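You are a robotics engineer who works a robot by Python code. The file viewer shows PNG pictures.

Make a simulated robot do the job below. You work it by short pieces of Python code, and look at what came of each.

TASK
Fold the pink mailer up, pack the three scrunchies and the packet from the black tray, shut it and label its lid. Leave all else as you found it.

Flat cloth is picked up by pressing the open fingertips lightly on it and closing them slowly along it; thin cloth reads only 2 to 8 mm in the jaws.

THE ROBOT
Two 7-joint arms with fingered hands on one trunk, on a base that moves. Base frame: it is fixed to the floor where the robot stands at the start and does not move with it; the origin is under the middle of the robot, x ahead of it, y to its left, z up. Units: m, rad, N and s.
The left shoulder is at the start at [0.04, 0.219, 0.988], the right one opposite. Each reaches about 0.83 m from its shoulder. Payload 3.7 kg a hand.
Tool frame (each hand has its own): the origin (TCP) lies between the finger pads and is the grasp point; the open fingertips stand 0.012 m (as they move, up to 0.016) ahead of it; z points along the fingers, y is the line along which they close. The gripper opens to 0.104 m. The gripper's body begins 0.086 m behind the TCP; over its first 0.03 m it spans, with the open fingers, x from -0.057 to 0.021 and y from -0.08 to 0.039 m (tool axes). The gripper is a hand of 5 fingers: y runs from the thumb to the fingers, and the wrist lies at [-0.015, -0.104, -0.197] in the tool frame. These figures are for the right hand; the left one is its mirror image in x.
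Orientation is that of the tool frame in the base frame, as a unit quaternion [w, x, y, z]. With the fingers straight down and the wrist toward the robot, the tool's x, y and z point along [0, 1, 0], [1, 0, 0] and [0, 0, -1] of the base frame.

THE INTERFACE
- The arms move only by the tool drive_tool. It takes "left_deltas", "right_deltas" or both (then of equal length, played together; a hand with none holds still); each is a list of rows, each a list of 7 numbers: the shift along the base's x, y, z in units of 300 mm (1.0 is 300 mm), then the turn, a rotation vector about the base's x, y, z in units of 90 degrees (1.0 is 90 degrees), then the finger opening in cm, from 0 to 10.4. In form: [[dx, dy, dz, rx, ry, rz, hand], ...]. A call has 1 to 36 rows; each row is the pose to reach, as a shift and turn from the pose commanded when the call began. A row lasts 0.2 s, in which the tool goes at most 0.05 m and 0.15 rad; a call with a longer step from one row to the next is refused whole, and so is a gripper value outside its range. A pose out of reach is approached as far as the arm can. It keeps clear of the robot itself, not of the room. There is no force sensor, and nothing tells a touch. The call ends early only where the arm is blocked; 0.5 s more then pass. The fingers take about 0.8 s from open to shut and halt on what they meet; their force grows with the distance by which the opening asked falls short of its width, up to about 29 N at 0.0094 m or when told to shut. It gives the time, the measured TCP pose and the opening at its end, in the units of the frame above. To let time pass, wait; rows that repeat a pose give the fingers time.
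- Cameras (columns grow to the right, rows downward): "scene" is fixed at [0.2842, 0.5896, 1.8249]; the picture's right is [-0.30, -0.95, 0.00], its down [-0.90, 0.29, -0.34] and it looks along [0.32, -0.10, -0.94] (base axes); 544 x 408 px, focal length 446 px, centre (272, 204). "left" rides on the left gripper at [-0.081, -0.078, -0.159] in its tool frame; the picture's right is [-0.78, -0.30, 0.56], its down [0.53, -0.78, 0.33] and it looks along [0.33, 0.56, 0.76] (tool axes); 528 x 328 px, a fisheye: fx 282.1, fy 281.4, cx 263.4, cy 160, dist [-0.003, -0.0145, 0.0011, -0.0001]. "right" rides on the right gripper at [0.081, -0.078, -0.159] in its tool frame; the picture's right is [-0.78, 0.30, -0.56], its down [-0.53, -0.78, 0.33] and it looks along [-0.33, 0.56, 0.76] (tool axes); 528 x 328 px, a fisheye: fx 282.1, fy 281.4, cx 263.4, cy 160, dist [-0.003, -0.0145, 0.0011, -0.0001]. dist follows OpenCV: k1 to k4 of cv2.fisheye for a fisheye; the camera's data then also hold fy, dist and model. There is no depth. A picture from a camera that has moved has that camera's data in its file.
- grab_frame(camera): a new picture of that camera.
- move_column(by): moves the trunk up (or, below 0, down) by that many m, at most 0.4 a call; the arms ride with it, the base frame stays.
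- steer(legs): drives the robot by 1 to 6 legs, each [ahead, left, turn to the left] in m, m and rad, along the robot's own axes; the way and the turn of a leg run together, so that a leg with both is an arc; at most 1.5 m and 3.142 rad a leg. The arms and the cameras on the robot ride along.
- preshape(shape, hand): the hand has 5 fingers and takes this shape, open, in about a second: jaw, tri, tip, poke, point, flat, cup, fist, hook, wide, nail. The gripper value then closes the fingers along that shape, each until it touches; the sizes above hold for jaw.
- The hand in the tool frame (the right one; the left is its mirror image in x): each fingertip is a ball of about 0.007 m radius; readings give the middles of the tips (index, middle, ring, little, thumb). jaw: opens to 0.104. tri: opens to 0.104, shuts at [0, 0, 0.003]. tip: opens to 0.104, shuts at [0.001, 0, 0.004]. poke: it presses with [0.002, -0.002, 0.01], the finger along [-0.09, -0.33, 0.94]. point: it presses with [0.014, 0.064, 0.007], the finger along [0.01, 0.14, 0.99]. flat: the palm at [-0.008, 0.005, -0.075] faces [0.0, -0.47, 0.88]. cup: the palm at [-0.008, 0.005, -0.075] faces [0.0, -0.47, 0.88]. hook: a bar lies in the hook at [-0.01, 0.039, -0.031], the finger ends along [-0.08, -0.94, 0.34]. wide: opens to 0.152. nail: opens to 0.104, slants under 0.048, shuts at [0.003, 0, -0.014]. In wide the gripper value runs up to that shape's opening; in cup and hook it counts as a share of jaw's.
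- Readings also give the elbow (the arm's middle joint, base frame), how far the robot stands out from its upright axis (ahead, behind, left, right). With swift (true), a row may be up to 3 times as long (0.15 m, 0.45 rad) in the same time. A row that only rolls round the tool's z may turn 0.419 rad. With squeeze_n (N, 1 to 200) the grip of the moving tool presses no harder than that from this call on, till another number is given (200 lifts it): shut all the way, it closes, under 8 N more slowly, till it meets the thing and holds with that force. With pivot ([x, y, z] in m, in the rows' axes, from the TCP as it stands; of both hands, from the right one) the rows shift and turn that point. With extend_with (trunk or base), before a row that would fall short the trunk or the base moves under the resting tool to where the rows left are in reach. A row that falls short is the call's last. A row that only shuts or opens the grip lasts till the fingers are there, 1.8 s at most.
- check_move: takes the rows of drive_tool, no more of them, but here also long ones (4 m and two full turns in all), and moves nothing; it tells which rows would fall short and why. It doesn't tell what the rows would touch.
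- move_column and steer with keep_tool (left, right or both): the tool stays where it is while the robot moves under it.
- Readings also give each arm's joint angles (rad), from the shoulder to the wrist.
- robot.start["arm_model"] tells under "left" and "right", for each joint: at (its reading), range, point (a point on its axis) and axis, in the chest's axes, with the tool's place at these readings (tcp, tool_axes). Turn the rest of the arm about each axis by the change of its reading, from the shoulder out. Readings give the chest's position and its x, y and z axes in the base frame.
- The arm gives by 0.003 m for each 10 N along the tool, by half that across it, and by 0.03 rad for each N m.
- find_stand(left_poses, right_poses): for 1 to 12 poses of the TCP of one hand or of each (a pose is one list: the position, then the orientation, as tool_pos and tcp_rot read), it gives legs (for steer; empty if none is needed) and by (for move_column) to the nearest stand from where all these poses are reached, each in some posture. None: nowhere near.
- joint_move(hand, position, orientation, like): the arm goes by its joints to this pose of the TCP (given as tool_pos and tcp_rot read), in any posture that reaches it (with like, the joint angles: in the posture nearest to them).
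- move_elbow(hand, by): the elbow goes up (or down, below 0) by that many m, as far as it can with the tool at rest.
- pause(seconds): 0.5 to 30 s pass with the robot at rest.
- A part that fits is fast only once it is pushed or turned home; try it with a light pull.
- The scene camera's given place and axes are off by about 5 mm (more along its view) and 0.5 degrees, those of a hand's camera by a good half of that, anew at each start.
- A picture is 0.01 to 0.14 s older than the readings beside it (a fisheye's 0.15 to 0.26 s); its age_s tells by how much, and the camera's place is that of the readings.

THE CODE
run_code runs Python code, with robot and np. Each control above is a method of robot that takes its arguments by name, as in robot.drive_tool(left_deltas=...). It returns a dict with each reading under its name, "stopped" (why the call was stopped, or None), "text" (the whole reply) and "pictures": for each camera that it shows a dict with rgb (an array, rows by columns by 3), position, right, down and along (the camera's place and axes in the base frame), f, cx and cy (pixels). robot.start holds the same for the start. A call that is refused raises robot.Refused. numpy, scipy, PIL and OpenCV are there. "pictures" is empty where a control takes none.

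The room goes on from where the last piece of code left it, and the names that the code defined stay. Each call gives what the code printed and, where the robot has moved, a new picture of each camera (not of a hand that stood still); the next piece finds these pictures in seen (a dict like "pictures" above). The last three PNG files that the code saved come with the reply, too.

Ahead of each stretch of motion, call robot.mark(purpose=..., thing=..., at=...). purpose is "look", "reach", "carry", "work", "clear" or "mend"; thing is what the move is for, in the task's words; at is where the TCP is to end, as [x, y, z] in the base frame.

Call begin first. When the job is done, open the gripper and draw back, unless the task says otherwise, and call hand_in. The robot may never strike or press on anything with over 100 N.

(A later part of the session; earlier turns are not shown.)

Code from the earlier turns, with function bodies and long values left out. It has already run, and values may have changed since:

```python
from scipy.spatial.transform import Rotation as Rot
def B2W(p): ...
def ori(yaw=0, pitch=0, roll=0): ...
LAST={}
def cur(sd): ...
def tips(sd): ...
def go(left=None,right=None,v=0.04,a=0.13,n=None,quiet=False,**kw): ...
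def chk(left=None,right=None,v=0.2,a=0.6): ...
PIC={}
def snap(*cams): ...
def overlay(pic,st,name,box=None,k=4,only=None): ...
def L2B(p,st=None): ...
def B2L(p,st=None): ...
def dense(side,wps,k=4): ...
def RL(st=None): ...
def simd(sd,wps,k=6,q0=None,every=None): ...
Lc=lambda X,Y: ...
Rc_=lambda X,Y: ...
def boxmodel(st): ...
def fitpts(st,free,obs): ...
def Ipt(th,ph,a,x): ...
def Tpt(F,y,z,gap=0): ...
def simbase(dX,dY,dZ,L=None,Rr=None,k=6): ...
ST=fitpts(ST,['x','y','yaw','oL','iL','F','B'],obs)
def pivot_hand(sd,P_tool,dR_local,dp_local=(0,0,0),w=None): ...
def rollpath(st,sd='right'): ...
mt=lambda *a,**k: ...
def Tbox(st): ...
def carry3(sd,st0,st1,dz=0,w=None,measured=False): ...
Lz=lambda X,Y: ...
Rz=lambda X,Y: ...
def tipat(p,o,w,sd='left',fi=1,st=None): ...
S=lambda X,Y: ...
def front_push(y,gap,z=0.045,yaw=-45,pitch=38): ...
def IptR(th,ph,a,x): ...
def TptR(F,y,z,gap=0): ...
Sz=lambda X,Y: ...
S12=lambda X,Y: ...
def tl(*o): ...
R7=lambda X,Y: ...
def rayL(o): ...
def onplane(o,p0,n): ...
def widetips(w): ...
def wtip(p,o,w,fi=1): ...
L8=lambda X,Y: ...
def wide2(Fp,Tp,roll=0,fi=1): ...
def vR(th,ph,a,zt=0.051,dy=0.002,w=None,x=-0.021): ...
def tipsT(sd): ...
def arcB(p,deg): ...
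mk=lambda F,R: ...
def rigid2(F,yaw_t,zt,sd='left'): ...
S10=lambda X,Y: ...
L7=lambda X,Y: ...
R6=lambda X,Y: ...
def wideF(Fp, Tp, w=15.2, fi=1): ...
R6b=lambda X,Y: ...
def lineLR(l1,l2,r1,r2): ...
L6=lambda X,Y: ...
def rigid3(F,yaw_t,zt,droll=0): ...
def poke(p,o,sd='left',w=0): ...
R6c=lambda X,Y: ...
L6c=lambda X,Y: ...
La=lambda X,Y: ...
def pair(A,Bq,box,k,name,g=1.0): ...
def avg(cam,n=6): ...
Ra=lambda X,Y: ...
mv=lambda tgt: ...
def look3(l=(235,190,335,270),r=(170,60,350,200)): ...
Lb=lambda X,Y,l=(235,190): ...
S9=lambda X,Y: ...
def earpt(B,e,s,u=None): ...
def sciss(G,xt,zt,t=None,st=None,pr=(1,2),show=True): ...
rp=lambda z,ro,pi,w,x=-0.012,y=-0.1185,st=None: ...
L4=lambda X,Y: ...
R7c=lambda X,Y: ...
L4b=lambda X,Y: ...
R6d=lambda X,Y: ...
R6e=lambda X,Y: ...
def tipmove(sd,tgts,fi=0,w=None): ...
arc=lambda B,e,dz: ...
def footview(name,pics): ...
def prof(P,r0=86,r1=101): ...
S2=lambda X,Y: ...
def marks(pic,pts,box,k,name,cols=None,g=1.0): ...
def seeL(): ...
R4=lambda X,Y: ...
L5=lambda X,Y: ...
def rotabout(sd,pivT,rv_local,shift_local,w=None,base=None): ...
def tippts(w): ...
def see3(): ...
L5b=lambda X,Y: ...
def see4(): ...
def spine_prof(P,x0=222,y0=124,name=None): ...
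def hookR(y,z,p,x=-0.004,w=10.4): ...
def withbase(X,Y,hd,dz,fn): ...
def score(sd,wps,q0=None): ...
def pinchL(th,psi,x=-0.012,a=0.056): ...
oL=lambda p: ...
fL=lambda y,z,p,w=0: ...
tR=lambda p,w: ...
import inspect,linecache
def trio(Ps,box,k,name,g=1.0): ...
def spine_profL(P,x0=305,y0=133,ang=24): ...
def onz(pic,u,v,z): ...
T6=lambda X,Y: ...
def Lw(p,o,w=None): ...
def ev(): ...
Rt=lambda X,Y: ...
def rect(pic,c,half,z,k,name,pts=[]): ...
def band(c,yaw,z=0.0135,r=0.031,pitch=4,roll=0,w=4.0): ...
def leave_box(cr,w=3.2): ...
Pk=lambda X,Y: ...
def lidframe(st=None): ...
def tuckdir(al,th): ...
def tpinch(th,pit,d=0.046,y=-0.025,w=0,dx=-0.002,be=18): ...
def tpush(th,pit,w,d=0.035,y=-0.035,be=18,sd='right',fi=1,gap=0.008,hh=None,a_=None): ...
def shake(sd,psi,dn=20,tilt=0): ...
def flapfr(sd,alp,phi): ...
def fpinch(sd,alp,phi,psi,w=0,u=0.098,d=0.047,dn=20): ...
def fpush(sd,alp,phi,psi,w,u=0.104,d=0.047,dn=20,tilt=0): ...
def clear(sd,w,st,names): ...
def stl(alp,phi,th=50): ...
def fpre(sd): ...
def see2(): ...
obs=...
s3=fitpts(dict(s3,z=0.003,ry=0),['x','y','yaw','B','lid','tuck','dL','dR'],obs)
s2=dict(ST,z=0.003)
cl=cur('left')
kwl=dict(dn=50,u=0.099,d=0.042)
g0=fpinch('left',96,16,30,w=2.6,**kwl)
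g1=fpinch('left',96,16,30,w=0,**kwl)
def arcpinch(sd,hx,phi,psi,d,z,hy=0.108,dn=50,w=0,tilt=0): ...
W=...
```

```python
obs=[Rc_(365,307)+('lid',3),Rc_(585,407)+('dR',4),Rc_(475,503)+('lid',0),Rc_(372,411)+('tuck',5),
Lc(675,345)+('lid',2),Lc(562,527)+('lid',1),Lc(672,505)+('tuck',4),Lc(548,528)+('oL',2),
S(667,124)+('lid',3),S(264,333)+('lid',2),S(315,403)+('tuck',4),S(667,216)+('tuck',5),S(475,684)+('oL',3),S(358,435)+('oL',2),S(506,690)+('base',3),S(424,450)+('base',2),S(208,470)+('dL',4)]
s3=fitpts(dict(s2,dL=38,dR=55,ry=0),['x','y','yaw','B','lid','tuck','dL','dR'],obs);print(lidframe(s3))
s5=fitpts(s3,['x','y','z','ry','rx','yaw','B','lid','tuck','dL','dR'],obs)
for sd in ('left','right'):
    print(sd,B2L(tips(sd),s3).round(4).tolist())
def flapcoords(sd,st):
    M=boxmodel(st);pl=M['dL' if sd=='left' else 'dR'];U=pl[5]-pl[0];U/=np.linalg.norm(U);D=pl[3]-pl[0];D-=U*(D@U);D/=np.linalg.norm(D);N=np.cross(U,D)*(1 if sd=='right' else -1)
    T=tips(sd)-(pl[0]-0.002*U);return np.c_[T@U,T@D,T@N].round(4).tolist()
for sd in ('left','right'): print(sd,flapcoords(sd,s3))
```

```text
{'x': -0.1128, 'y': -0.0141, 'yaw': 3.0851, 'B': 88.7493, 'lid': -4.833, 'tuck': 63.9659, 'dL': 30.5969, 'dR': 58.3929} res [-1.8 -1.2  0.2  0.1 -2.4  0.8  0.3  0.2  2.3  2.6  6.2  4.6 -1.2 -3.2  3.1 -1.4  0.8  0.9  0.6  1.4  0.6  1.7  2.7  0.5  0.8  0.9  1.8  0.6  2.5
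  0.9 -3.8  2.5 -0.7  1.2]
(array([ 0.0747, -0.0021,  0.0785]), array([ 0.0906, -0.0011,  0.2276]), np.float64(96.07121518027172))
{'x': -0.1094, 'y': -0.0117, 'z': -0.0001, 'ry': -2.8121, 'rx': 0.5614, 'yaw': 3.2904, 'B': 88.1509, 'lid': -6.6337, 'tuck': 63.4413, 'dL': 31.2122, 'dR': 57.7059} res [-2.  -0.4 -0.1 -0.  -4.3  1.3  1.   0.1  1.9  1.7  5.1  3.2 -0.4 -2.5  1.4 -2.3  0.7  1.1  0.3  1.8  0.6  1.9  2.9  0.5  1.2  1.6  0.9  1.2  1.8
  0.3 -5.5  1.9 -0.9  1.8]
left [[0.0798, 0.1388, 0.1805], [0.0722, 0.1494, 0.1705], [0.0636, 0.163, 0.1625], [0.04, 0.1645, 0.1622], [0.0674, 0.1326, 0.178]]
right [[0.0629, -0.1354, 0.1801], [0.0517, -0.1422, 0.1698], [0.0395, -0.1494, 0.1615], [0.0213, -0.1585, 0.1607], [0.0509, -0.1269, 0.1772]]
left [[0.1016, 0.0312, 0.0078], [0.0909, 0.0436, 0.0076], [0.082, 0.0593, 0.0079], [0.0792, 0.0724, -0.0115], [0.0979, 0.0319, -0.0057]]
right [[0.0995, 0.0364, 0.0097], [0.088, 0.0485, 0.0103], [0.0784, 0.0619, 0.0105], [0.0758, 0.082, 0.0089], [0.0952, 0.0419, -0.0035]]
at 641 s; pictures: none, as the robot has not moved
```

```python
ST.update(x=-0.1120,y=-0.0135,yaw=3.1,B=88,lid=-4,tuck=64,dL=31,dR=58);s2=dict(ST,z=0.003)
piv=L2B([0.085,0,0]);dyaw=-6;sh=np.array([0.04,0.002,0])
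def rig(c,t,dz):
    Rz=Rot.from_euler('z',dyaw*t,degrees=True).as_matrix();return (piv+Rz@(c[0]-piv)+sh*t+[0,0,dz],Rz@c[1],c[2])
cl=cur('left');cr=cur('right')
cl=(cl[0]+RL()@[0,0.0015,0],cl[1],0);cr=(cr[0]+RL()@[0,-0.0015,0],cr[1],0)
WL=[rig(cl,0,0.004),rig(cl,1,0.004),rig(cl,1,0)];WR=[rig(cr,0,0.004),rig(cr,1,0.004),rig(cr,1,0)]
simd('left',WL);simd('right',WR)
robot.mark(purpose='mend',thing='pink mailer: draw it back from the table edge',at=list(map(float,B2W(WR[-1][0]))))
go(left=WL,right=WR,n=[1,5,2])
Rz=Rot.from_euler('z',dyaw,degrees=True).as_matrix();c_=piv+Rz@(np.array([ST['x'],ST['y'],0])-piv)+sh
ST.update(x=float(c_[0]),y=float(c_[1]),yaw=ST['yaw']+dyaw);s2=dict(ST,z=0.003);print(ST)
snap('scene','left','right');see2()
```

```text
left [-0.047  0.126  0.184] [ 1.02  1.05 -1.    2.27  0.5  -1.67  2.31] e 0.0 elb [-0.33  0.38  0.26] wr [-0.22  0.11  0.33]
left [0.007 0.13  0.184] [ 1.05  1.03 -0.99  2.07  0.54 -1.45  2.14] e 0.0 elb [-0.33  0.37  0.27] wr [-0.17  0.13  0.33]
left [0.007 0.13  0.18 ] [ 1.04  1.03 -1.    2.07  0.53 -1.44  2.14] e 0.0 elb [-0.33  0.37  0.26] wr [-0.17  0.13  0.32]
right [-0.052 -0.142  0.184] [ 1.24  0.31 -1.28  1.96  0.38 -1.85  2.37] e 0.0 elb [-0.27 -0.42  0.25] wr [-0.23 -0.14  0.33]
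right [-0.026 -0.136  0.184] [ 1.26  0.22 -1.28  1.81  0.36 -1.87  2.4 ] e 0.0 elb [-0.26 -0.39  0.25] wr [-0.2  -0.12  0.33]
right [-0.026 -0.136  0.18 ] [ 1.25  0.22 -1.29  1.81  0.35 -1.86  2.4 ] e 0.0 elb [-0.26 -0.39  0.25] wr [-0.2  -0.12  0.32]
>> left joints allow a turn about the tool's z of: [1.396, -1.222]
>> right joints allow a turn about the tool's z of: [0.698, -6.283]
t 643.2 stopped None
left p [0.0047 0.1311 0.1803] err [-0.0024  0.0014  0.0005] rot err [0.3 0.1 0.1] w 0.001 q [ 1.03  1.02 -0.98  2.07  0.52 -1.46  2.13] elbow [-0.33  0.37  0.26]
right p [-0.0259 -0.1365  0.1791] err [ 0.     -0.0001 -0.0004] rot err [-0.1  0.1  0.3] w 0.001 q [ 1.25  0.23 -1.29  1.81  0.35 -1.86  2.4 ] elbow [-0.27 -0.4   0.25]
{'x': -0.07201552838292782, 'y': -0.0026029009897734663, 'yaw': -2.9, 'B': 88, 'lid': -4, 'dR': 58, 'F': 89.3886, 'eFR': 90, 'eBR': 90, 'eBL': 90, 'eFL': 90, 'oL': 90, 'iL': 180, 'rx': 0, 'z': 0, 'ry': 0, 'oR': 90, 'iR': 180, 'tuck': 64, 'dL': 31}
at 643 s; pictures: scene, right, left, a.png, b.png, c.png
```

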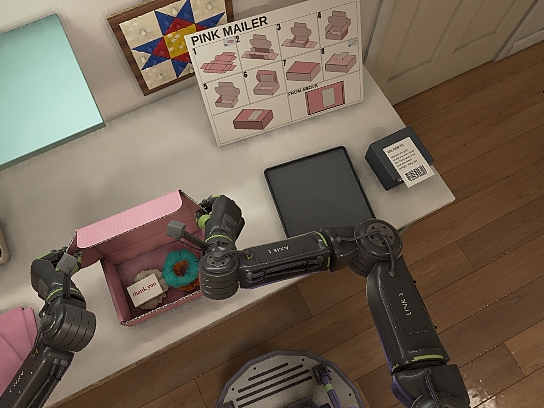

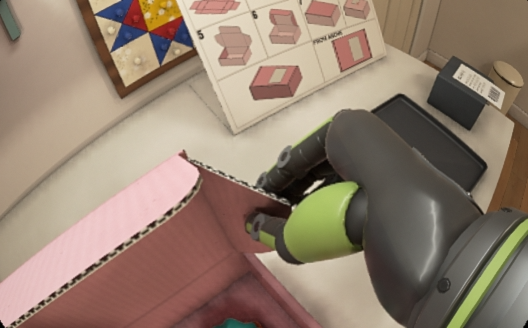

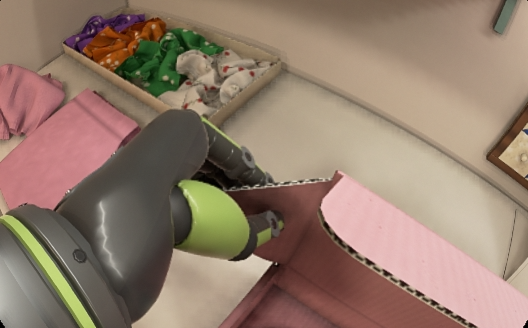

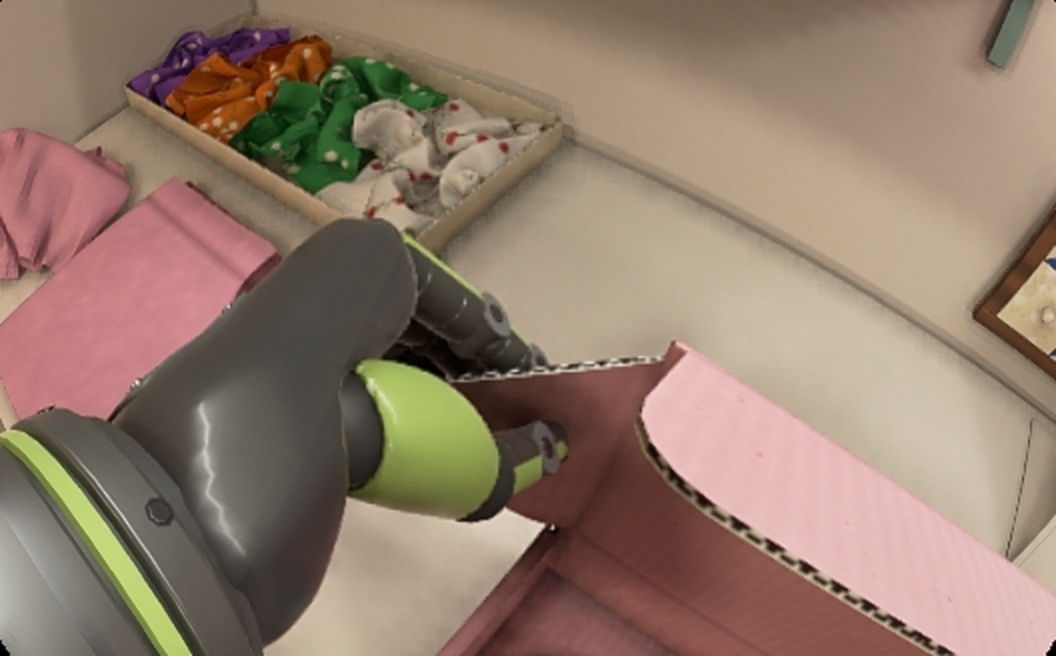

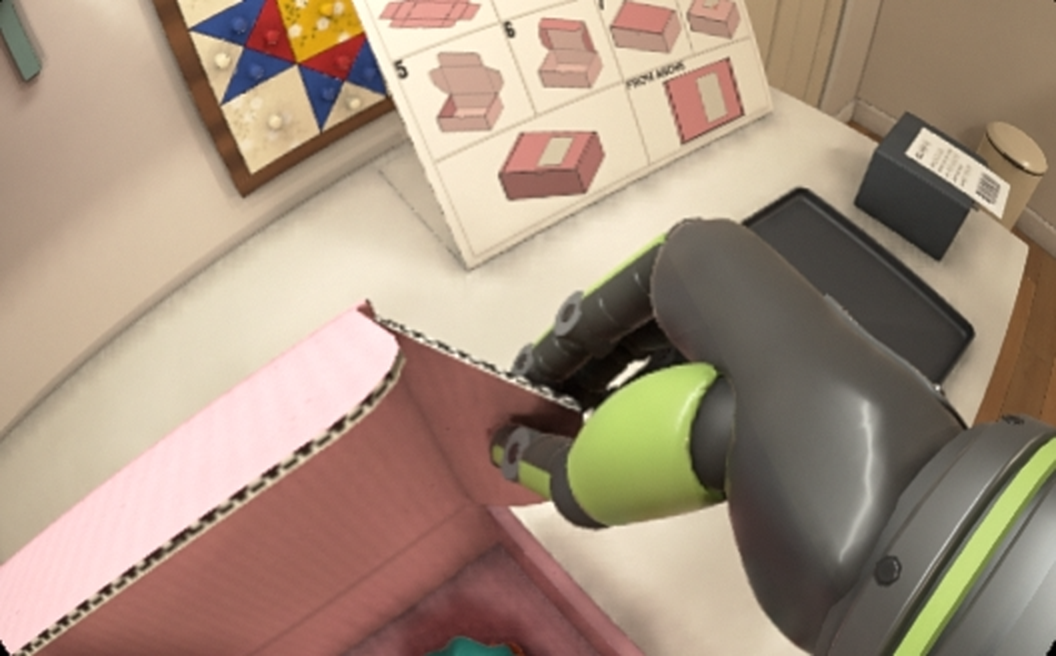

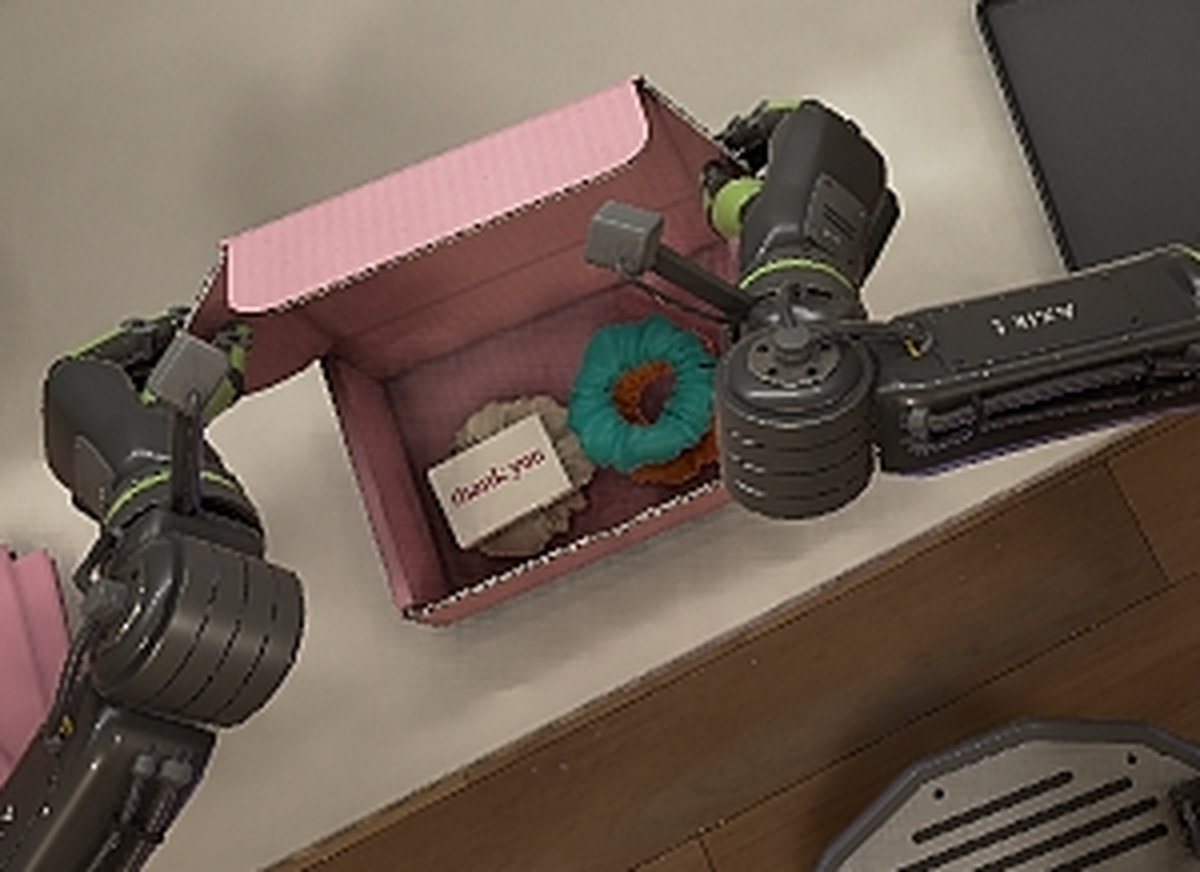

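```python
obs=[Rc_(367,301)+('lid',3),Rc_(580,408)+('dR',4),Rc_(477,505)+('lid',0),Rc_(372,409)+('tuck',5),
Lc(677,342)+('lid',2),Lc(562,527)+('lid',1),Lc(685,500)+('tuck',4),Lc(548,528)+('oL',2),
S(639,76)+('lid',3),S(224,241)+('lid',2),S(266,312)+('tuck',4),S(630,164)+('tuck',5),S(404,614)+('oL',3),S(320,361)+('oL',2),S(437,624)+('base',3),S(386,384)+('base',2)]
s3=fitpts(dict(s2,ry=0),['x','y','yaw','B','lid','tuck','dR'],obs);print(lidframe(s3))
ST.update({k:v for k,v in s3.items() if k!='z'});s2=dict(ST,z=0.003)
for sd in ('left','right'): print(sd,flapcoords(sd,s2))
def hingerot(sd,ang,c=None,w=None,st=None):
    c=c or cur(sd);M=boxmodel(st or s2);pl=M['dL' if sd=='left' else 'dR'];U=pl[5]-pl[0];U/=np.linalg.norm(U)
    Rr=Rot.from_rotvec(U*np.radians(ang)*(1 if sd=='left' else -1)).as_matrix()
    return (pl[0]+Rr@(c[0]-pl[0]),Rr@c[1],c[2] if w is None else w)
W=[hingerot('left',10),hingerot('left',21)];simd('left',W);chk(left=W)
robot.mark(purpose='work',thing='left dust flap of the pink mailer: fold it in',at=list(map(float,B2W(W[-1][0]))))
go(left=W,n=[2,2],a=0.12)
print(B2L(tips('left')).round(4).tolist(),LAST['left_width'],B2L(tips('right')).round(4).tolist(),LAST['right_width'])
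snap('scene','left','right');see2()
```

```text
{'x': -0.0746, 'y': -0.002, 'yaw': -3.1877, 'B': 88.2576, 'lid': -5.7676, 'tuck': 66.5428, 'dR': 60.4489} res [-3.  -0.6  0.5  0.2 -1.9  0.7  0.3 -0.4  2.6  2.   5.3  5.5 -8.1 -3.6  1.9 -0.2  1.2  0.6  1.   0.6 -0.2  1.7  1.7  1.3  1.   0.6  1.9 -0.4  3.3
  0.8 -3.1  0.7]
(array([0.0762, 0.0001, 0.0785]), array([ 0.0958, -0.    ,  0.2272]), np.float64(97.50990640387128))
left [[0.1014, 0.0319, 0.0056], [0.0902, 0.0435, 0.0048], [0.0823, 0.0594, 0.0056], [0.0782, 0.0728, -0.0133], [0.0983, 0.0311, -0.0082]]
right [[0.099, 0.036, 0.0083], [0.0872, 0.0478, 0.0095], [0.0774, 0.061, 0.0105], [0.0742, 0.081, 0.0099], [0.0952, 0.0403, -0.0057]]
left [0.002 0.126 0.18 ] [ 1.05  0.93 -1.02  2.07  0.43 -1.68  2.26] e 0.0 elb [-0.31  0.35  0.25] wr [-0.17  0.1   0.32]
left [-0.002  0.122  0.181] [ 1.08  0.8  -1.06  2.04  0.35 -1.92  2.37] e 0.0 elb [-0.28  0.32  0.25] wr [-0.17  0.06  0.32]
every row is in reach
left fingertips at the last pose, as now bent (base frame): [[0.609, 0.906, 0.941], [0.596, 0.912, 0.93], [0.583, 0.92, 0.924], [0.561, 0.911, 0.923], [0.601, 0.894, 0.938]]
>> left joints allow a turn about the tool's z of: [2.094, -0.524]
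t 644.4 stopped None
left p [-0.0012  0.1222  0.1817] err [0.001  0.0002 0.0007] rot err [-0.3  0.1 -0.5] w 0.0009 q [ 1.11  0.8  -1.07  2.04  0.37 -1.92  2.38] elbow [-0.28  0.32  0.25]
[[0.0742, 0.132, 0.1821], [0.0634, 0.1385, 0.1721], [0.05, 0.1485, 0.1665], [0.0279, 0.1426, 0.1645], [0.067, 0.1199, 0.1814]] 0.0009 [[0.0652, -0.1343, 0.1802], [0.0542, -0.1413, 0.1698], [0.0421, -0.1486, 0.1614], [0.0241, -0.158, 0.1606], [0.0542, -0.1243, 0.1778]] 0.001
at 644 s; pictures: scene, left, a.png, b.png, c.png
```

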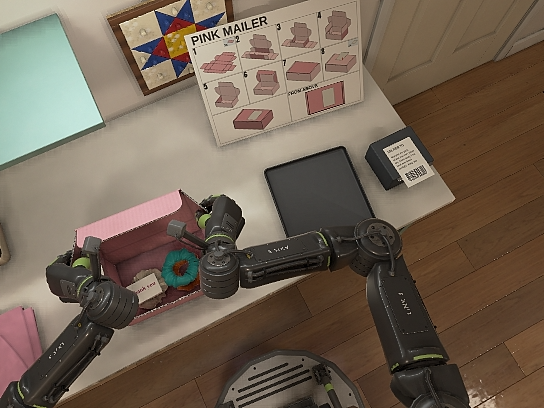

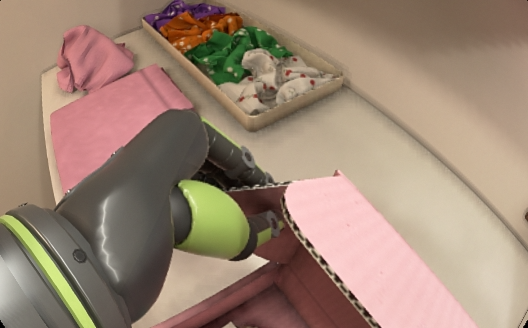

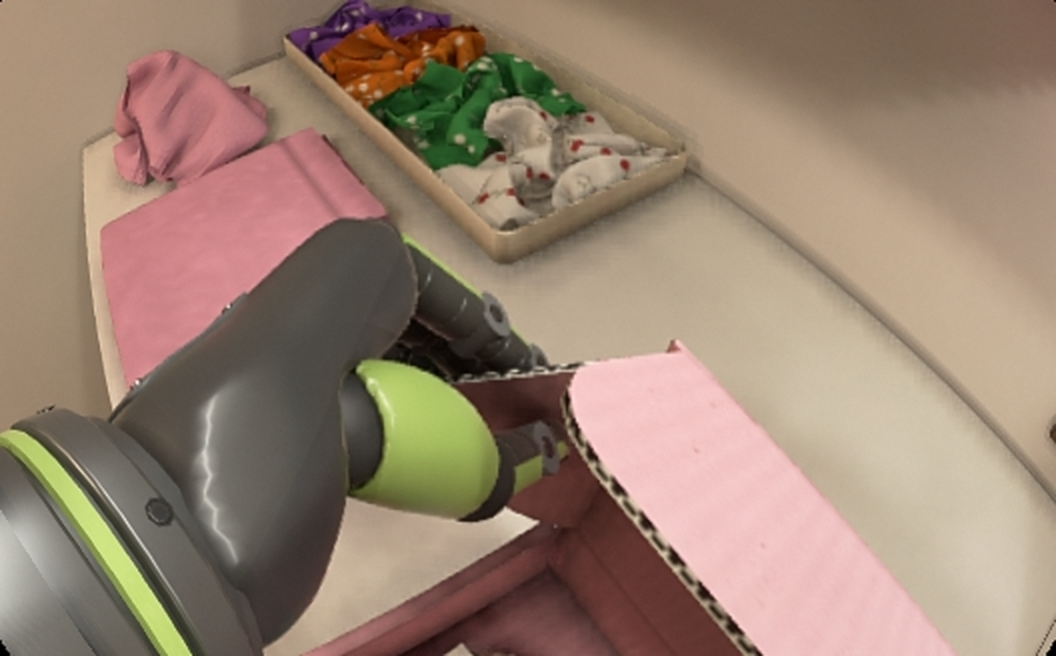

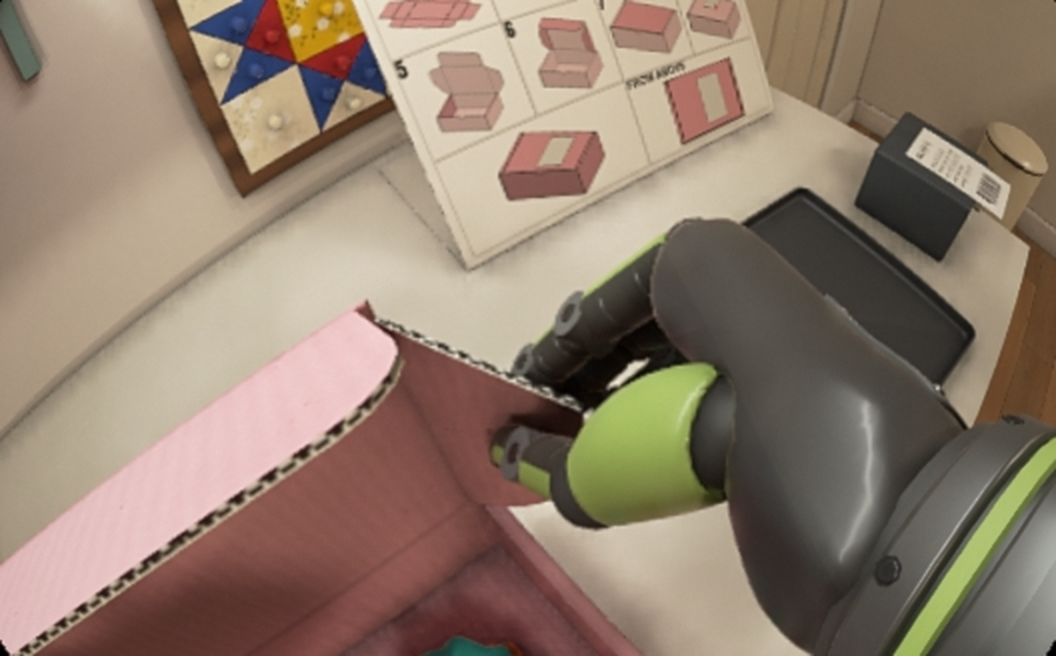

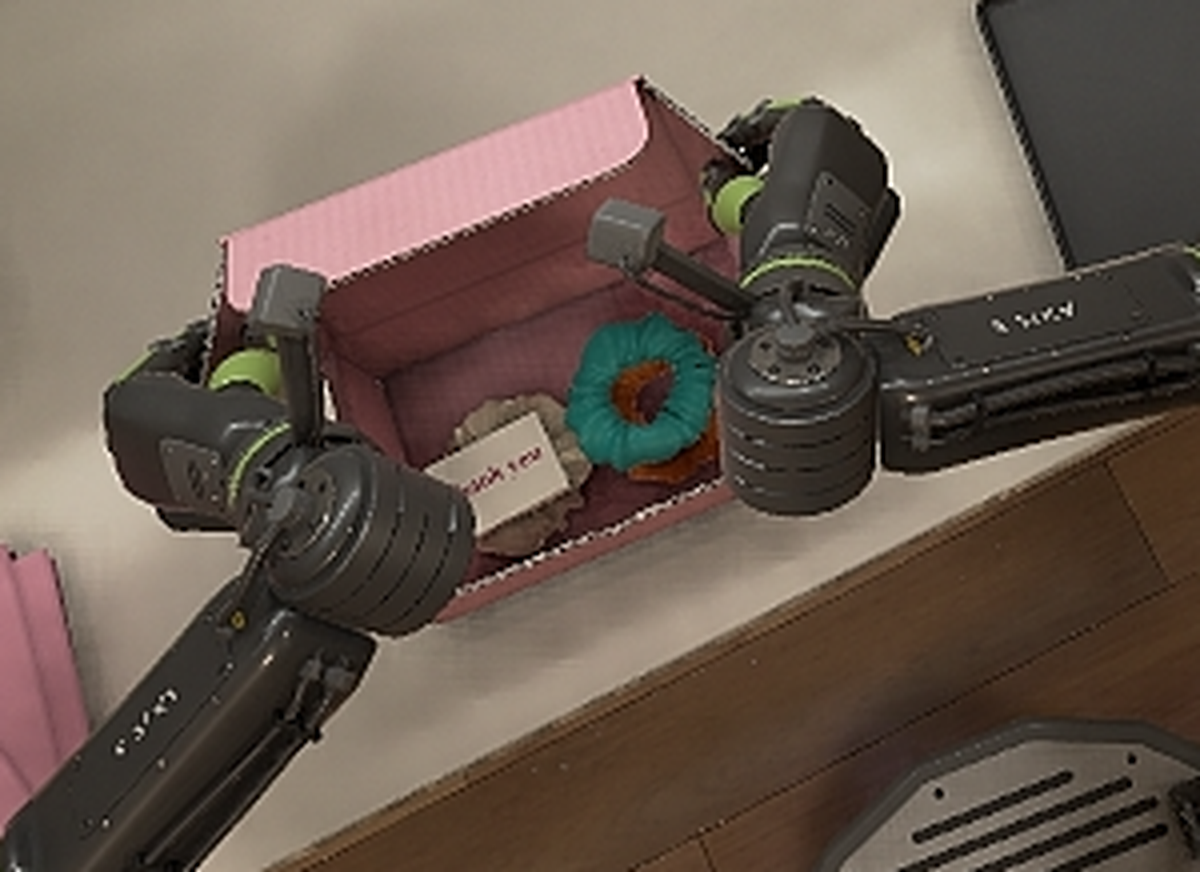

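```python
ST.update(dL=55);s2=dict(ST,z=0.003)
H2,_h3,al=lidframe();H2[1]=0;print(H2,al)
def stl(alp,phi,th=65): return dict(s2,lid=180-alp-s2['B'],dL=phi,dR=phi,tuck=th)
AL_=[(97.5,62,68,1.2),(97,72,55,2.6),(96.5,84,40,4.2),(95.5,94,22,5.0),(94,98,4,5.0)]
AR_=[(97.5,66,50,1.2),(97,74,48,2.6),(96.5,85,38,4.2),(95.5,94,22,5.0),(94,98,4,5.0)]
WL=[fpush('left',a,f,p,w,dn=50,u=0.102,d=0.033) for a,f,p,w in AL_];WR=[fpush('right',a,f,p,w,dn=50,u=0.101,d=0.0355) for a,f,p,w in AR_]
print(B2L(cur('left')[0]),B2L(cur('right')[0]))
for w,wr,(a,f,p,_) in zip(WL,WR,AL_): print(B2L(w[0]),B2L(wr[0]),clear('left',w,stl(a,f),['lid','tuck','dL']))
robot.mark(purpose='work',thing='dust flaps of the pink mailer: fold them in',at=list(map(float,B2W(WR[-1][0]))))
go(left=WL[:4],right=WR[:4],n=[2,2,2,2],a=0.145,squeeze_n=14)
print(B2L(tips('left')).round(4).tolist(),LAST['left_width'],B2L(tips('right')).round(4).tolist(),LAST['right_width'])
snap('scene','left','right');see2()
```

```text
[0.0788 0.     0.0785] 97.51000000000002
[0.0654 0.1278 0.181 ] [ 0.056  -0.1315  0.1795]
[0.0564 0.1225 0.1816] [ 0.0495 -0.1245  0.1812] {'lid': (0.027, 0), 'tuck': (0.026, 32), 'dL': (0.002, 7)}
[0.0455 0.1136 0.182 ] [ 0.041  -0.1155  0.1814] {'lid': (0.027, 0), 'tuck': (0.039, 32), 'dL': (0.001, 0)}
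[0.0327 0.107  0.1823] [ 0.0295 -0.1075  0.1816] {'lid': (0.027, 0), 'tuck': (0.046, 2), 'dL': (0.001, 0)}
[0.023  0.1083 0.182 ] [ 0.0204 -0.1082  0.1813] {'lid': (0.027, 0), 'tuck': (0.038, 3), 'dL': (0.001, 0)}
[0.0197 0.1162 0.1814] [ 0.0172 -0.1159  0.1806] {'lid': (0.023, 2), 'tuck': (0.032, 3), 'dL': (0.001, 0)}
>> left joints allow a turn about the tool's z of: [0.524, -1.92]
>> right joints allow a turn about the tool's z of: [1.571, -6.283]
t 646.6 stopped None
left p [-0.0474  0.1053  0.1821] err [-0.0017  0.0004  0.0001] rot err [ 0.3 -0.3 -0.3] w 0.0491 q [ 0.98  1.28 -0.96  2.13  0.94 -0.91  1.61] elbow [-0.39  0.42  0.29]
right p [-0.0606 -0.1115  0.1802] err [-0.0004 -0.0004 -0.0011] rot err [ 0.3 -0.2 -0. ] w 0.0501 q [ 1.23  0.48 -1.27  2.    0.55 -1.35  2.02] elbow [-0.3  -0.47  0.26]
[[0.0533, 0.114, 0.1823], [0.049, 0.1255, 0.1717], [0.0436, 0.1403, 0.1661], [0.0383, 0.1594, 0.1643], [-0.0095, 0.0941, 0.1793]] 0.0491 [[0.0517, -0.1136, 0.1815], [0.0473, -0.1263, 0.1699], [0.0428, -0.14, 0.1632], [0.0375, -0.1584, 0.1614], [-0.01, -0.0951, 0.1774]] 0.0501
at 647 s; pictures: scene, right, left, a.png, b.png, c.png
```

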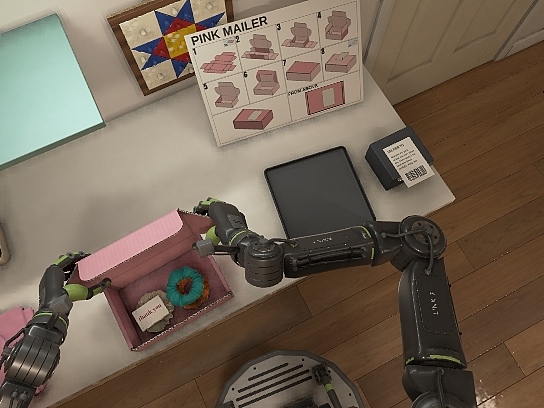

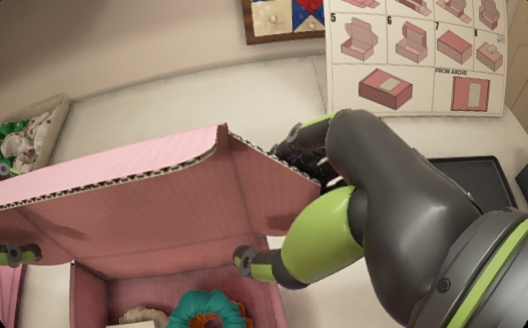

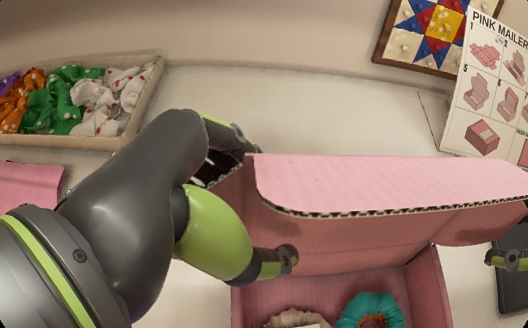

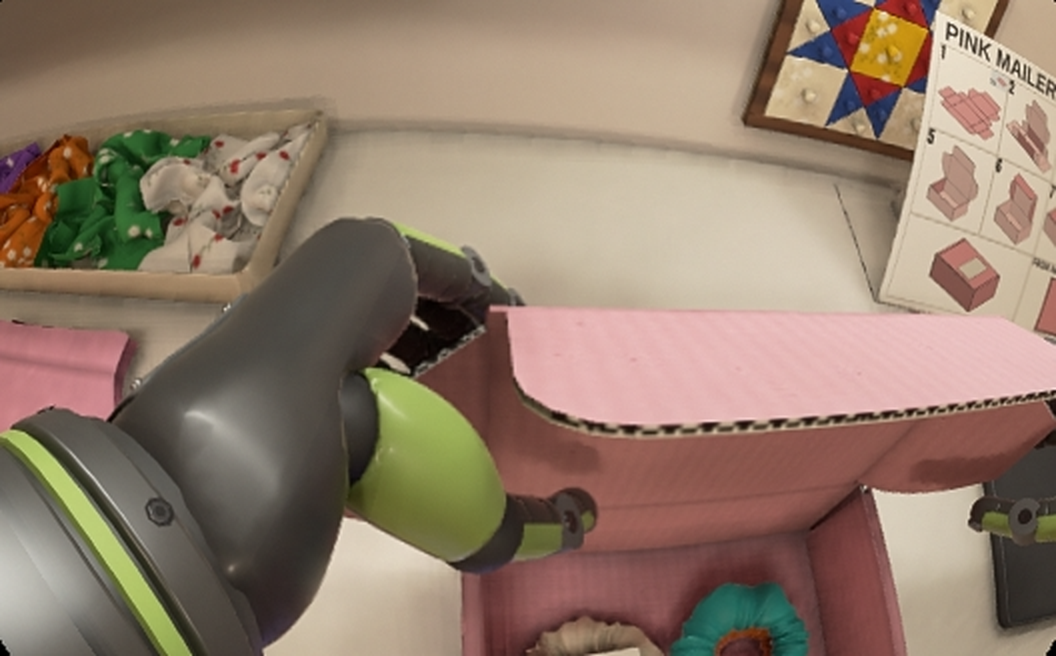

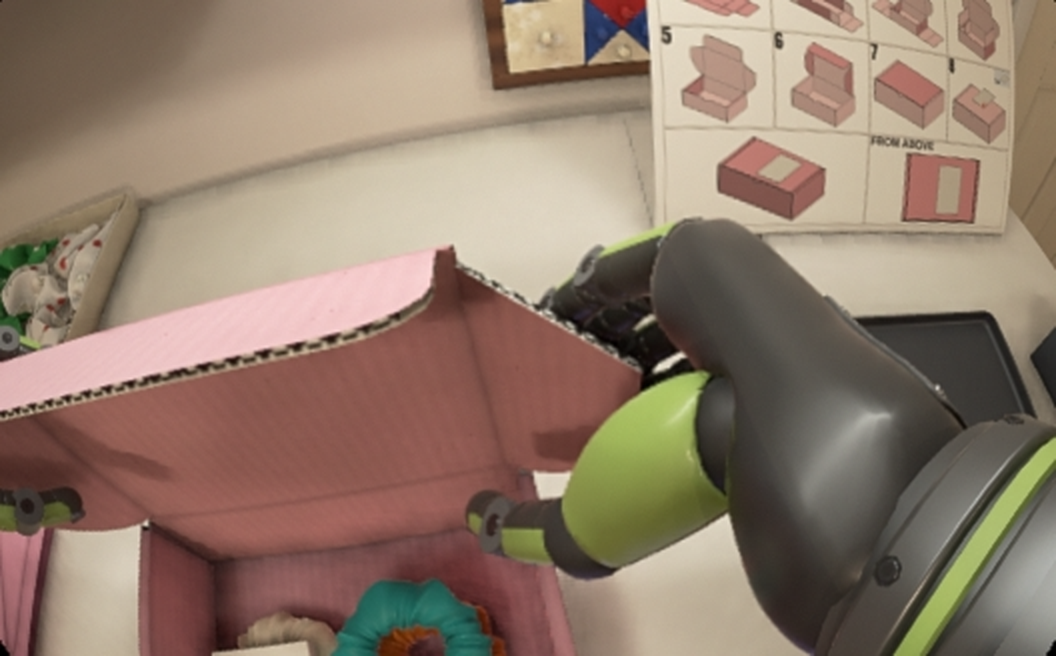

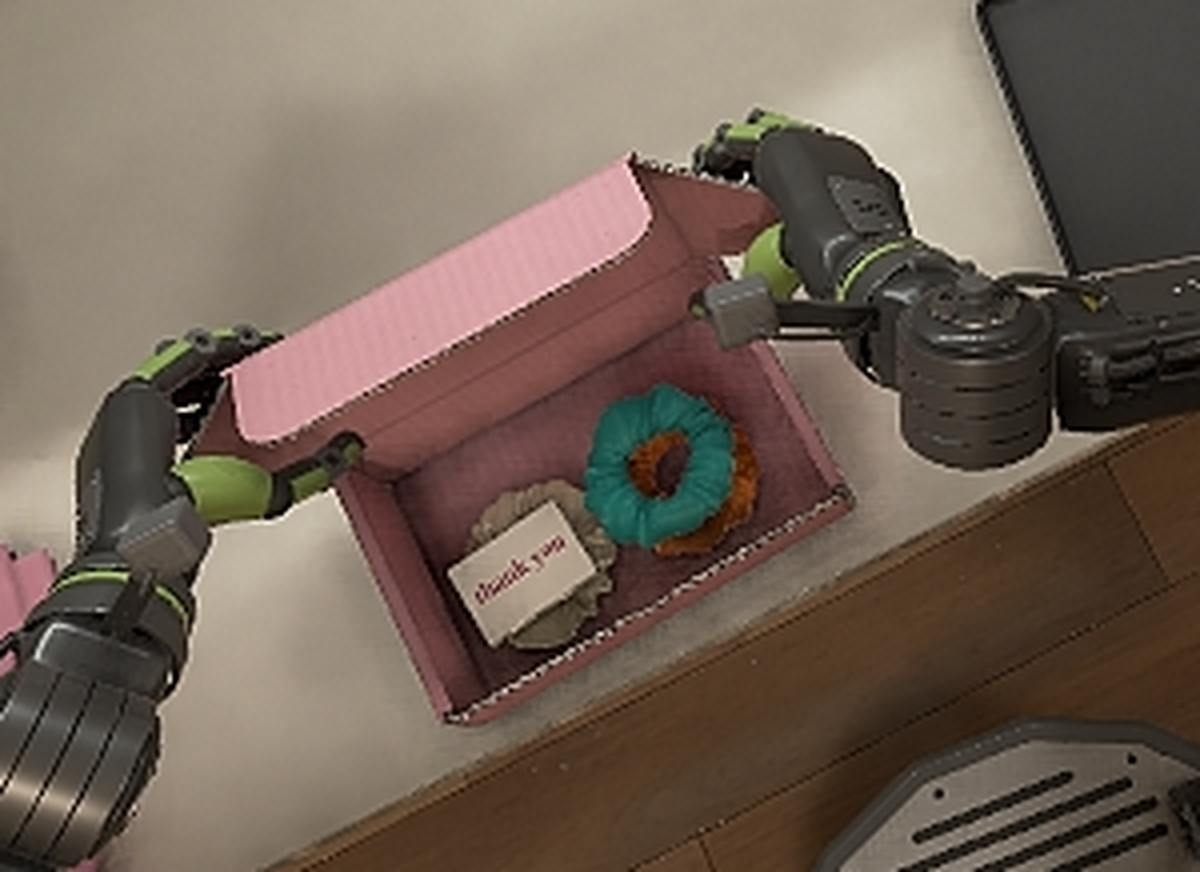

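```python
obs=[Rc_(450,246)+('lid',3),Rc_(641,368)+('dR',4),Rc_(517,468)+('lid',0),Rc_(385,322)+('tuck',5),Rc_(143,525)+('oL',2),Rc_(215,562)+('base',2),
Lc(493,308)+('lid',2),Lc(612,427)+('tuck',4),Lc(862,487)+('oR',2),Lc(808,530)+('base',1),
S(634,155)+('lid',3),S(222,372)+('lid',2),S(278,443)+('tuck',4),S(636,245)+('tuck',5),S(444,720)+('oL',3),S(475,727)+('base',3),S(397,483)+('base',2),S(187,455)+('dL',4),S(858,507)+('base',0),S(848,490)+('oR',3)]
s3=fitpts(dict(s2,x=-0.125,yaw=2,dL=30,dR=35),['x','y','yaw','B','lid','tuck','dL','dR'],obs)
ST.update({k:v for k,v in s3.items() if k!='z'});s2=dict(ST,z=0.003);print(lidframe(),boxmodel(s2)['base'].round(3))
for sd in ('left','right'): print(sd,flapcoords(sd,s2),B2L(cur(sd)[0]))
overlay(PIC['scene'],s2,'a.png',(20,170,320,388),4,['lid','tuck','dL','dR','B','base','F','oL','oR'])
```

```text
{'x': -0.1208, 'y': 0.0044, 'yaw': 3.4366, 'B': 88.5584, 'lid': -5.1734, 'tuck': 63.5985, 'dL': 36.1001, 'dR': 40.0833} res [-0.5 -1.8  0.5  0.2 -4.5  0.4 -9.3 -0.2  2.5 -0.4 -1.9 -2.   6.  -0.4 -1.3  0.5  5.4  1.3  3.3 -1.1  1.3 -0.3  2.8 -0.6  1.  -0.6  2.2 -0.1  2.
 -0.2  4.2 -1.  -3.3  1.2 -1.1 14.4  1.1  0.2  0.8 -0.4]
(array([0.0784, 0.    , 0.0785]), array([0.0957, 0.    , 0.2275]), np.float64(96.61500000000001)) [[-0.19  -0.119  0.004]
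 [-0.037 -0.11   0.004]
 [-0.052  0.128  0.004]
 [-0.204  0.119  0.004]]
left [[0.107, -0.0207, 0.0113], [0.0961, -0.01, 0.0168], [0.0901, 0.0041, 0.0235], [0.088, 0.0216, 0.0328], [0.0965, 0.0069, -0.0478]] [0.081  0.0958 0.182 ]
right [[0.103, 0.0194, 0.008], [0.0908, 0.0314, 0.0124], [0.0835, 0.0449, 0.0169], [0.0808, 0.0629, 0.0228], [0.0921, 0.0374, -0.053]] [ 0.0535 -0.119   0.1813]
at 647 s; pictures: a.png
```

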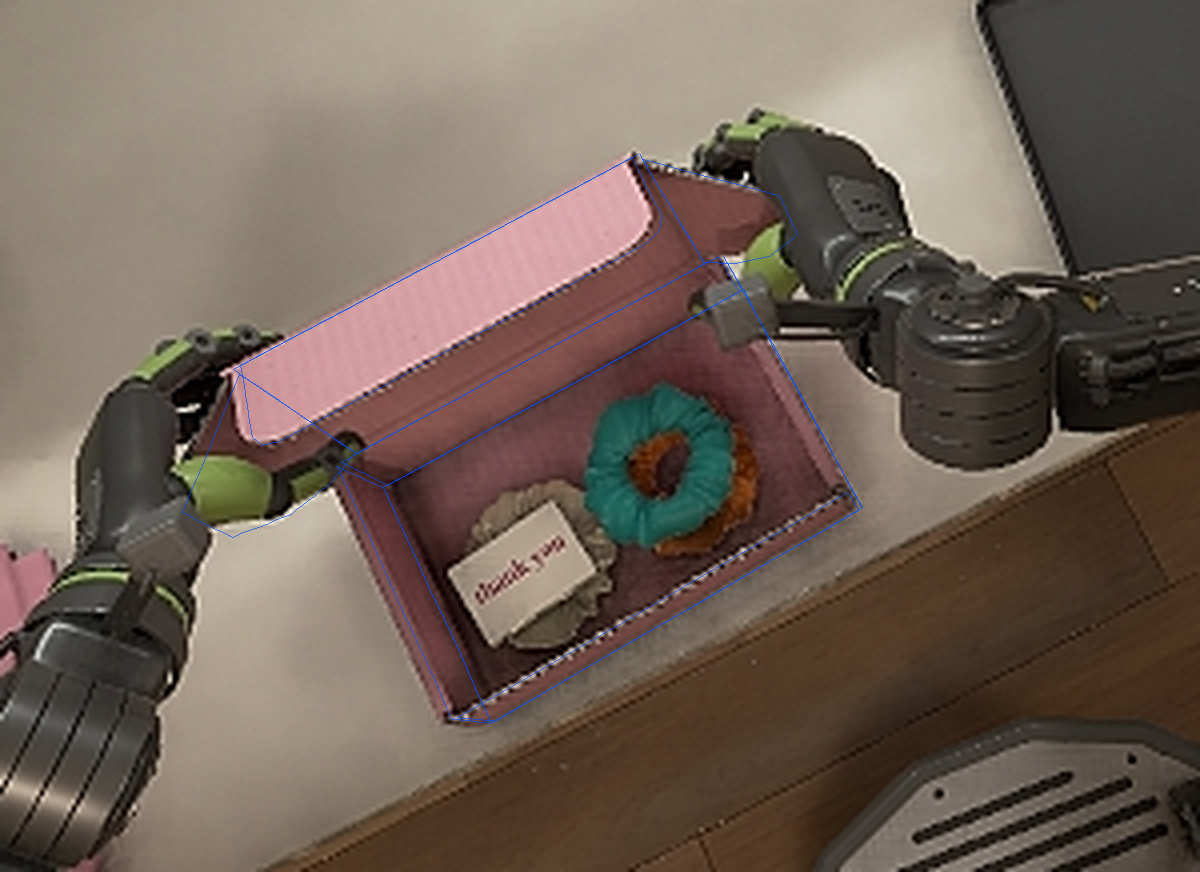

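```python
ST.update(dL=24);s2=dict(ST,z=0.003)
cr=cur('right');cl=cur('left');pr=B2L(cr[0]);pl=B2L(cl[0])
def slerp(R0_,R1_,t): return Rot.from_rotvec(t*Rot.from_matrix(R1_@R0_.T).as_rotvec()).as_matrix()@R0_
gW=Lw([-0.038,-0.1163,0.057],(88,8,-4),3.0)
WR=[(L2B(pr+[0.010,-0.012,0.0]),cr[1],5.0),(L2B(pr+[0.008,-0.085,0.008]),cr[1],5.0),(L2B([-0.02,-0.19,0.16]),slerp(cr[1],gW[1],0.5),3.5),(gW[0]+RL()@[0,-0.003,0.052],gW[1],3.0),gW]
TG=dict(ST,x=-0.072,y=-0.004,yaw=-4)
oL_=ori(-65,40,8)
lw=tipat([0.105,0.20,0.17],oL_,5.0,sd='left',fi=0,st=TG)
WL=[(L2B(pl+[0.008,0.005,0]),cl[1],5.0),(L2B(pl+[0.014,0.10,0.01]),cl[1],5.0),(lw[0]+[-0.03,0.01,0.005],slerp(cl[1],lw[1],0.5),5.0),lw,lw]
for sd,W,nms in (('right',[cr]+WR,['lid','tuck','dR','F']),('left',[cl]+WL,['lid','tuck','dL'])):
    print(sd,[ (min(v[0] for v in clear(sd,(w[0],w[1],4.5),dict(s2,dR=34),nms).values())) for w in dense(sd,[(x[0],x[1]) for x in W],3)])
print(clear('right',gW,s2,['oR','iR','F','dR']),clear('left',lw,dict(TG,z=0.003),['dL']))
simd('right',WR);simd('left',WL)
```

```text
right [0.002, 0.007, 0.012, 0.02, 0.01, 0.023, 0.029, 0.019, 0.031, 0.015, 0.031, 0.039, 0.03, 0.026, 0.025]
left [0.014, 0.014, 0.014, 0.013, -0.002, 0.01, 0.029, 0.051, 0.075, 0.088, 0.096, 0.089, 0.089, 0.089, 0.089]
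{'oR': (0.012, 28), 'iR': (0.01, 21), 'F': (0.024, 2), 'dR': (0.035, 33)} {'dL': (0.039, 3)}
right [-0.05  -0.123  0.181] [ 1.24  0.5  -1.26  1.97  0.58 -1.32  1.98] e 0.0 elb [-0.3  -0.47  0.26] wr [-0.2  -0.2   0.32]
right [-0.047 -0.195  0.189] [ 1.23  0.71 -1.21  2.02  0.69 -1.21  1.87] e 0.0 elb [-0.34 -0.53  0.27] wr [-0.2  -0.28  0.33]
right [-0.129 -0.186  0.16 ] [ 1.32  0.94 -1.41  2.06  1.26 -0.62  0.6 ] e 0.0 elb [-0.39 -0.57  0.3 ] wr [-0.21 -0.34  0.3 ]
right [-0.152 -0.117  0.109] [ 1.32  0.58 -1.42  1.76  1.77 -0.94 -0.69] e 0.0 elb [-0.31 -0.49  0.28] wr [-0.15 -0.25  0.29]
right [-0.152 -0.114  0.057] [ 1.23  0.56 -1.46  1.72  1.72 -0.87 -0.75] e 0.0 elb [-0.31 -0.49  0.25] wr [-0.15 -0.24  0.24]
left [-0.038  0.11   0.182] [ 0.98  1.29 -0.96  2.09  0.96 -0.88  1.58] e 0.0 elb [-0.39  0.41  0.3 ] wr [-0.18  0.21  0.32]
left [-0.038  0.206  0.192] [ 0.95  1.51 -0.96  1.95  1.33 -0.68  1.2 ] e 0.0 elb [-0.44  0.43  0.33] wr [-0.18  0.3   0.33]
left [0.015 0.226 0.158] [ 0.63  1.26 -0.65  1.47  2.33 -0.62 -0.68] e 0.0 elb [-0.41  0.41  0.27] wr [-0.12  0.38  0.26]
left [0.045 0.216 0.153] [ 0.93  0.89 -0.57  0.84  2.3  -1.36 -1.61] e 0.0 elb [-0.31  0.34  0.23] wr [-0.03  0.41  0.24]
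left [0.045 0.216 0.153] [ 0.93  0.89 -0.57  0.84  2.3  -1.36 -1.61] e 0.0 elb [-0.31  0.34  0.23] wr [-0.03  0.41  0.24]
at 647 s; pictures: none, as the robot has not moved
```

```python
WL=[(L2B(pl+[-0.002,0.004,0]),cl[1],7.6),(L2B(pl+[-0.004,0.115,0.01]),cl[1],7.6),(lw[0]+[-0.03,0.01,0.005],slerp(cl[1],lw[1],0.5),6.0),lw,lw]
print([ (min(v[0] for v in clear('left',(w[0],w[1],7.6),s2,['lid','tuck','dL']).values())) for w in dense('left',[(x[0],x[1]) for x in [cl]+WL[:3]],5)])
robot.mark(purpose='mend',thing='right wall of the pink mailer: take hold of it',at=list(map(float,B2W(gW[0]))))
go(left=WL,right=WR,v=[0.01,0.03,0.04,0.04,0.018],a=0.145,n=[2,0,0,0,0])
print(B2L(tips('right')).round(4).tolist())
snap('scene','left','right');see2()
```

```text
[0.016, 0.017, 0.018, 0.018, 0.019, 0.031, 0.035, 0.027, 0.023, 0.034, 0.03, 0.033, 0.042, 0.056, 0.073]
>> left joints allow a turn about the tool's z of: [0.349, -1.047]
>> right joints allow a turn about the tool's z of: [3.142, -2.618]
t 652.2 stopped None
left p [0.0458 0.2168 0.1535] err [0.0009 0.0006 0.0004] rot err [ 0.2  0.1 -0.1] w 0.0506 q [ 0.95  0.92 -0.67  0.86  2.38 -1.32 -1.62] elbow [-0.32  0.35  0.24]
right p [-0.1501 -0.1165  0.0559] err [ 0.0016 -0.0026 -0.0011] rot err [-0.1  0.  -0. ] w 0.0317 q [ 1.26  0.57 -1.5   1.71  1.76 -0.84 -0.78] elbow [-0.31 -0.49  0.26]
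[[-0.0419, -0.0959, 0.0552], [-0.0246, -0.0972, 0.0559], [-0.0084, -0.0975, 0.0612], [0.0058, -0.0972, 0.0733], [-0.0375, -0.1415, 0.0492]]
at 652 s; pictures: scene, right, left, a.png, b.png, c.png
```

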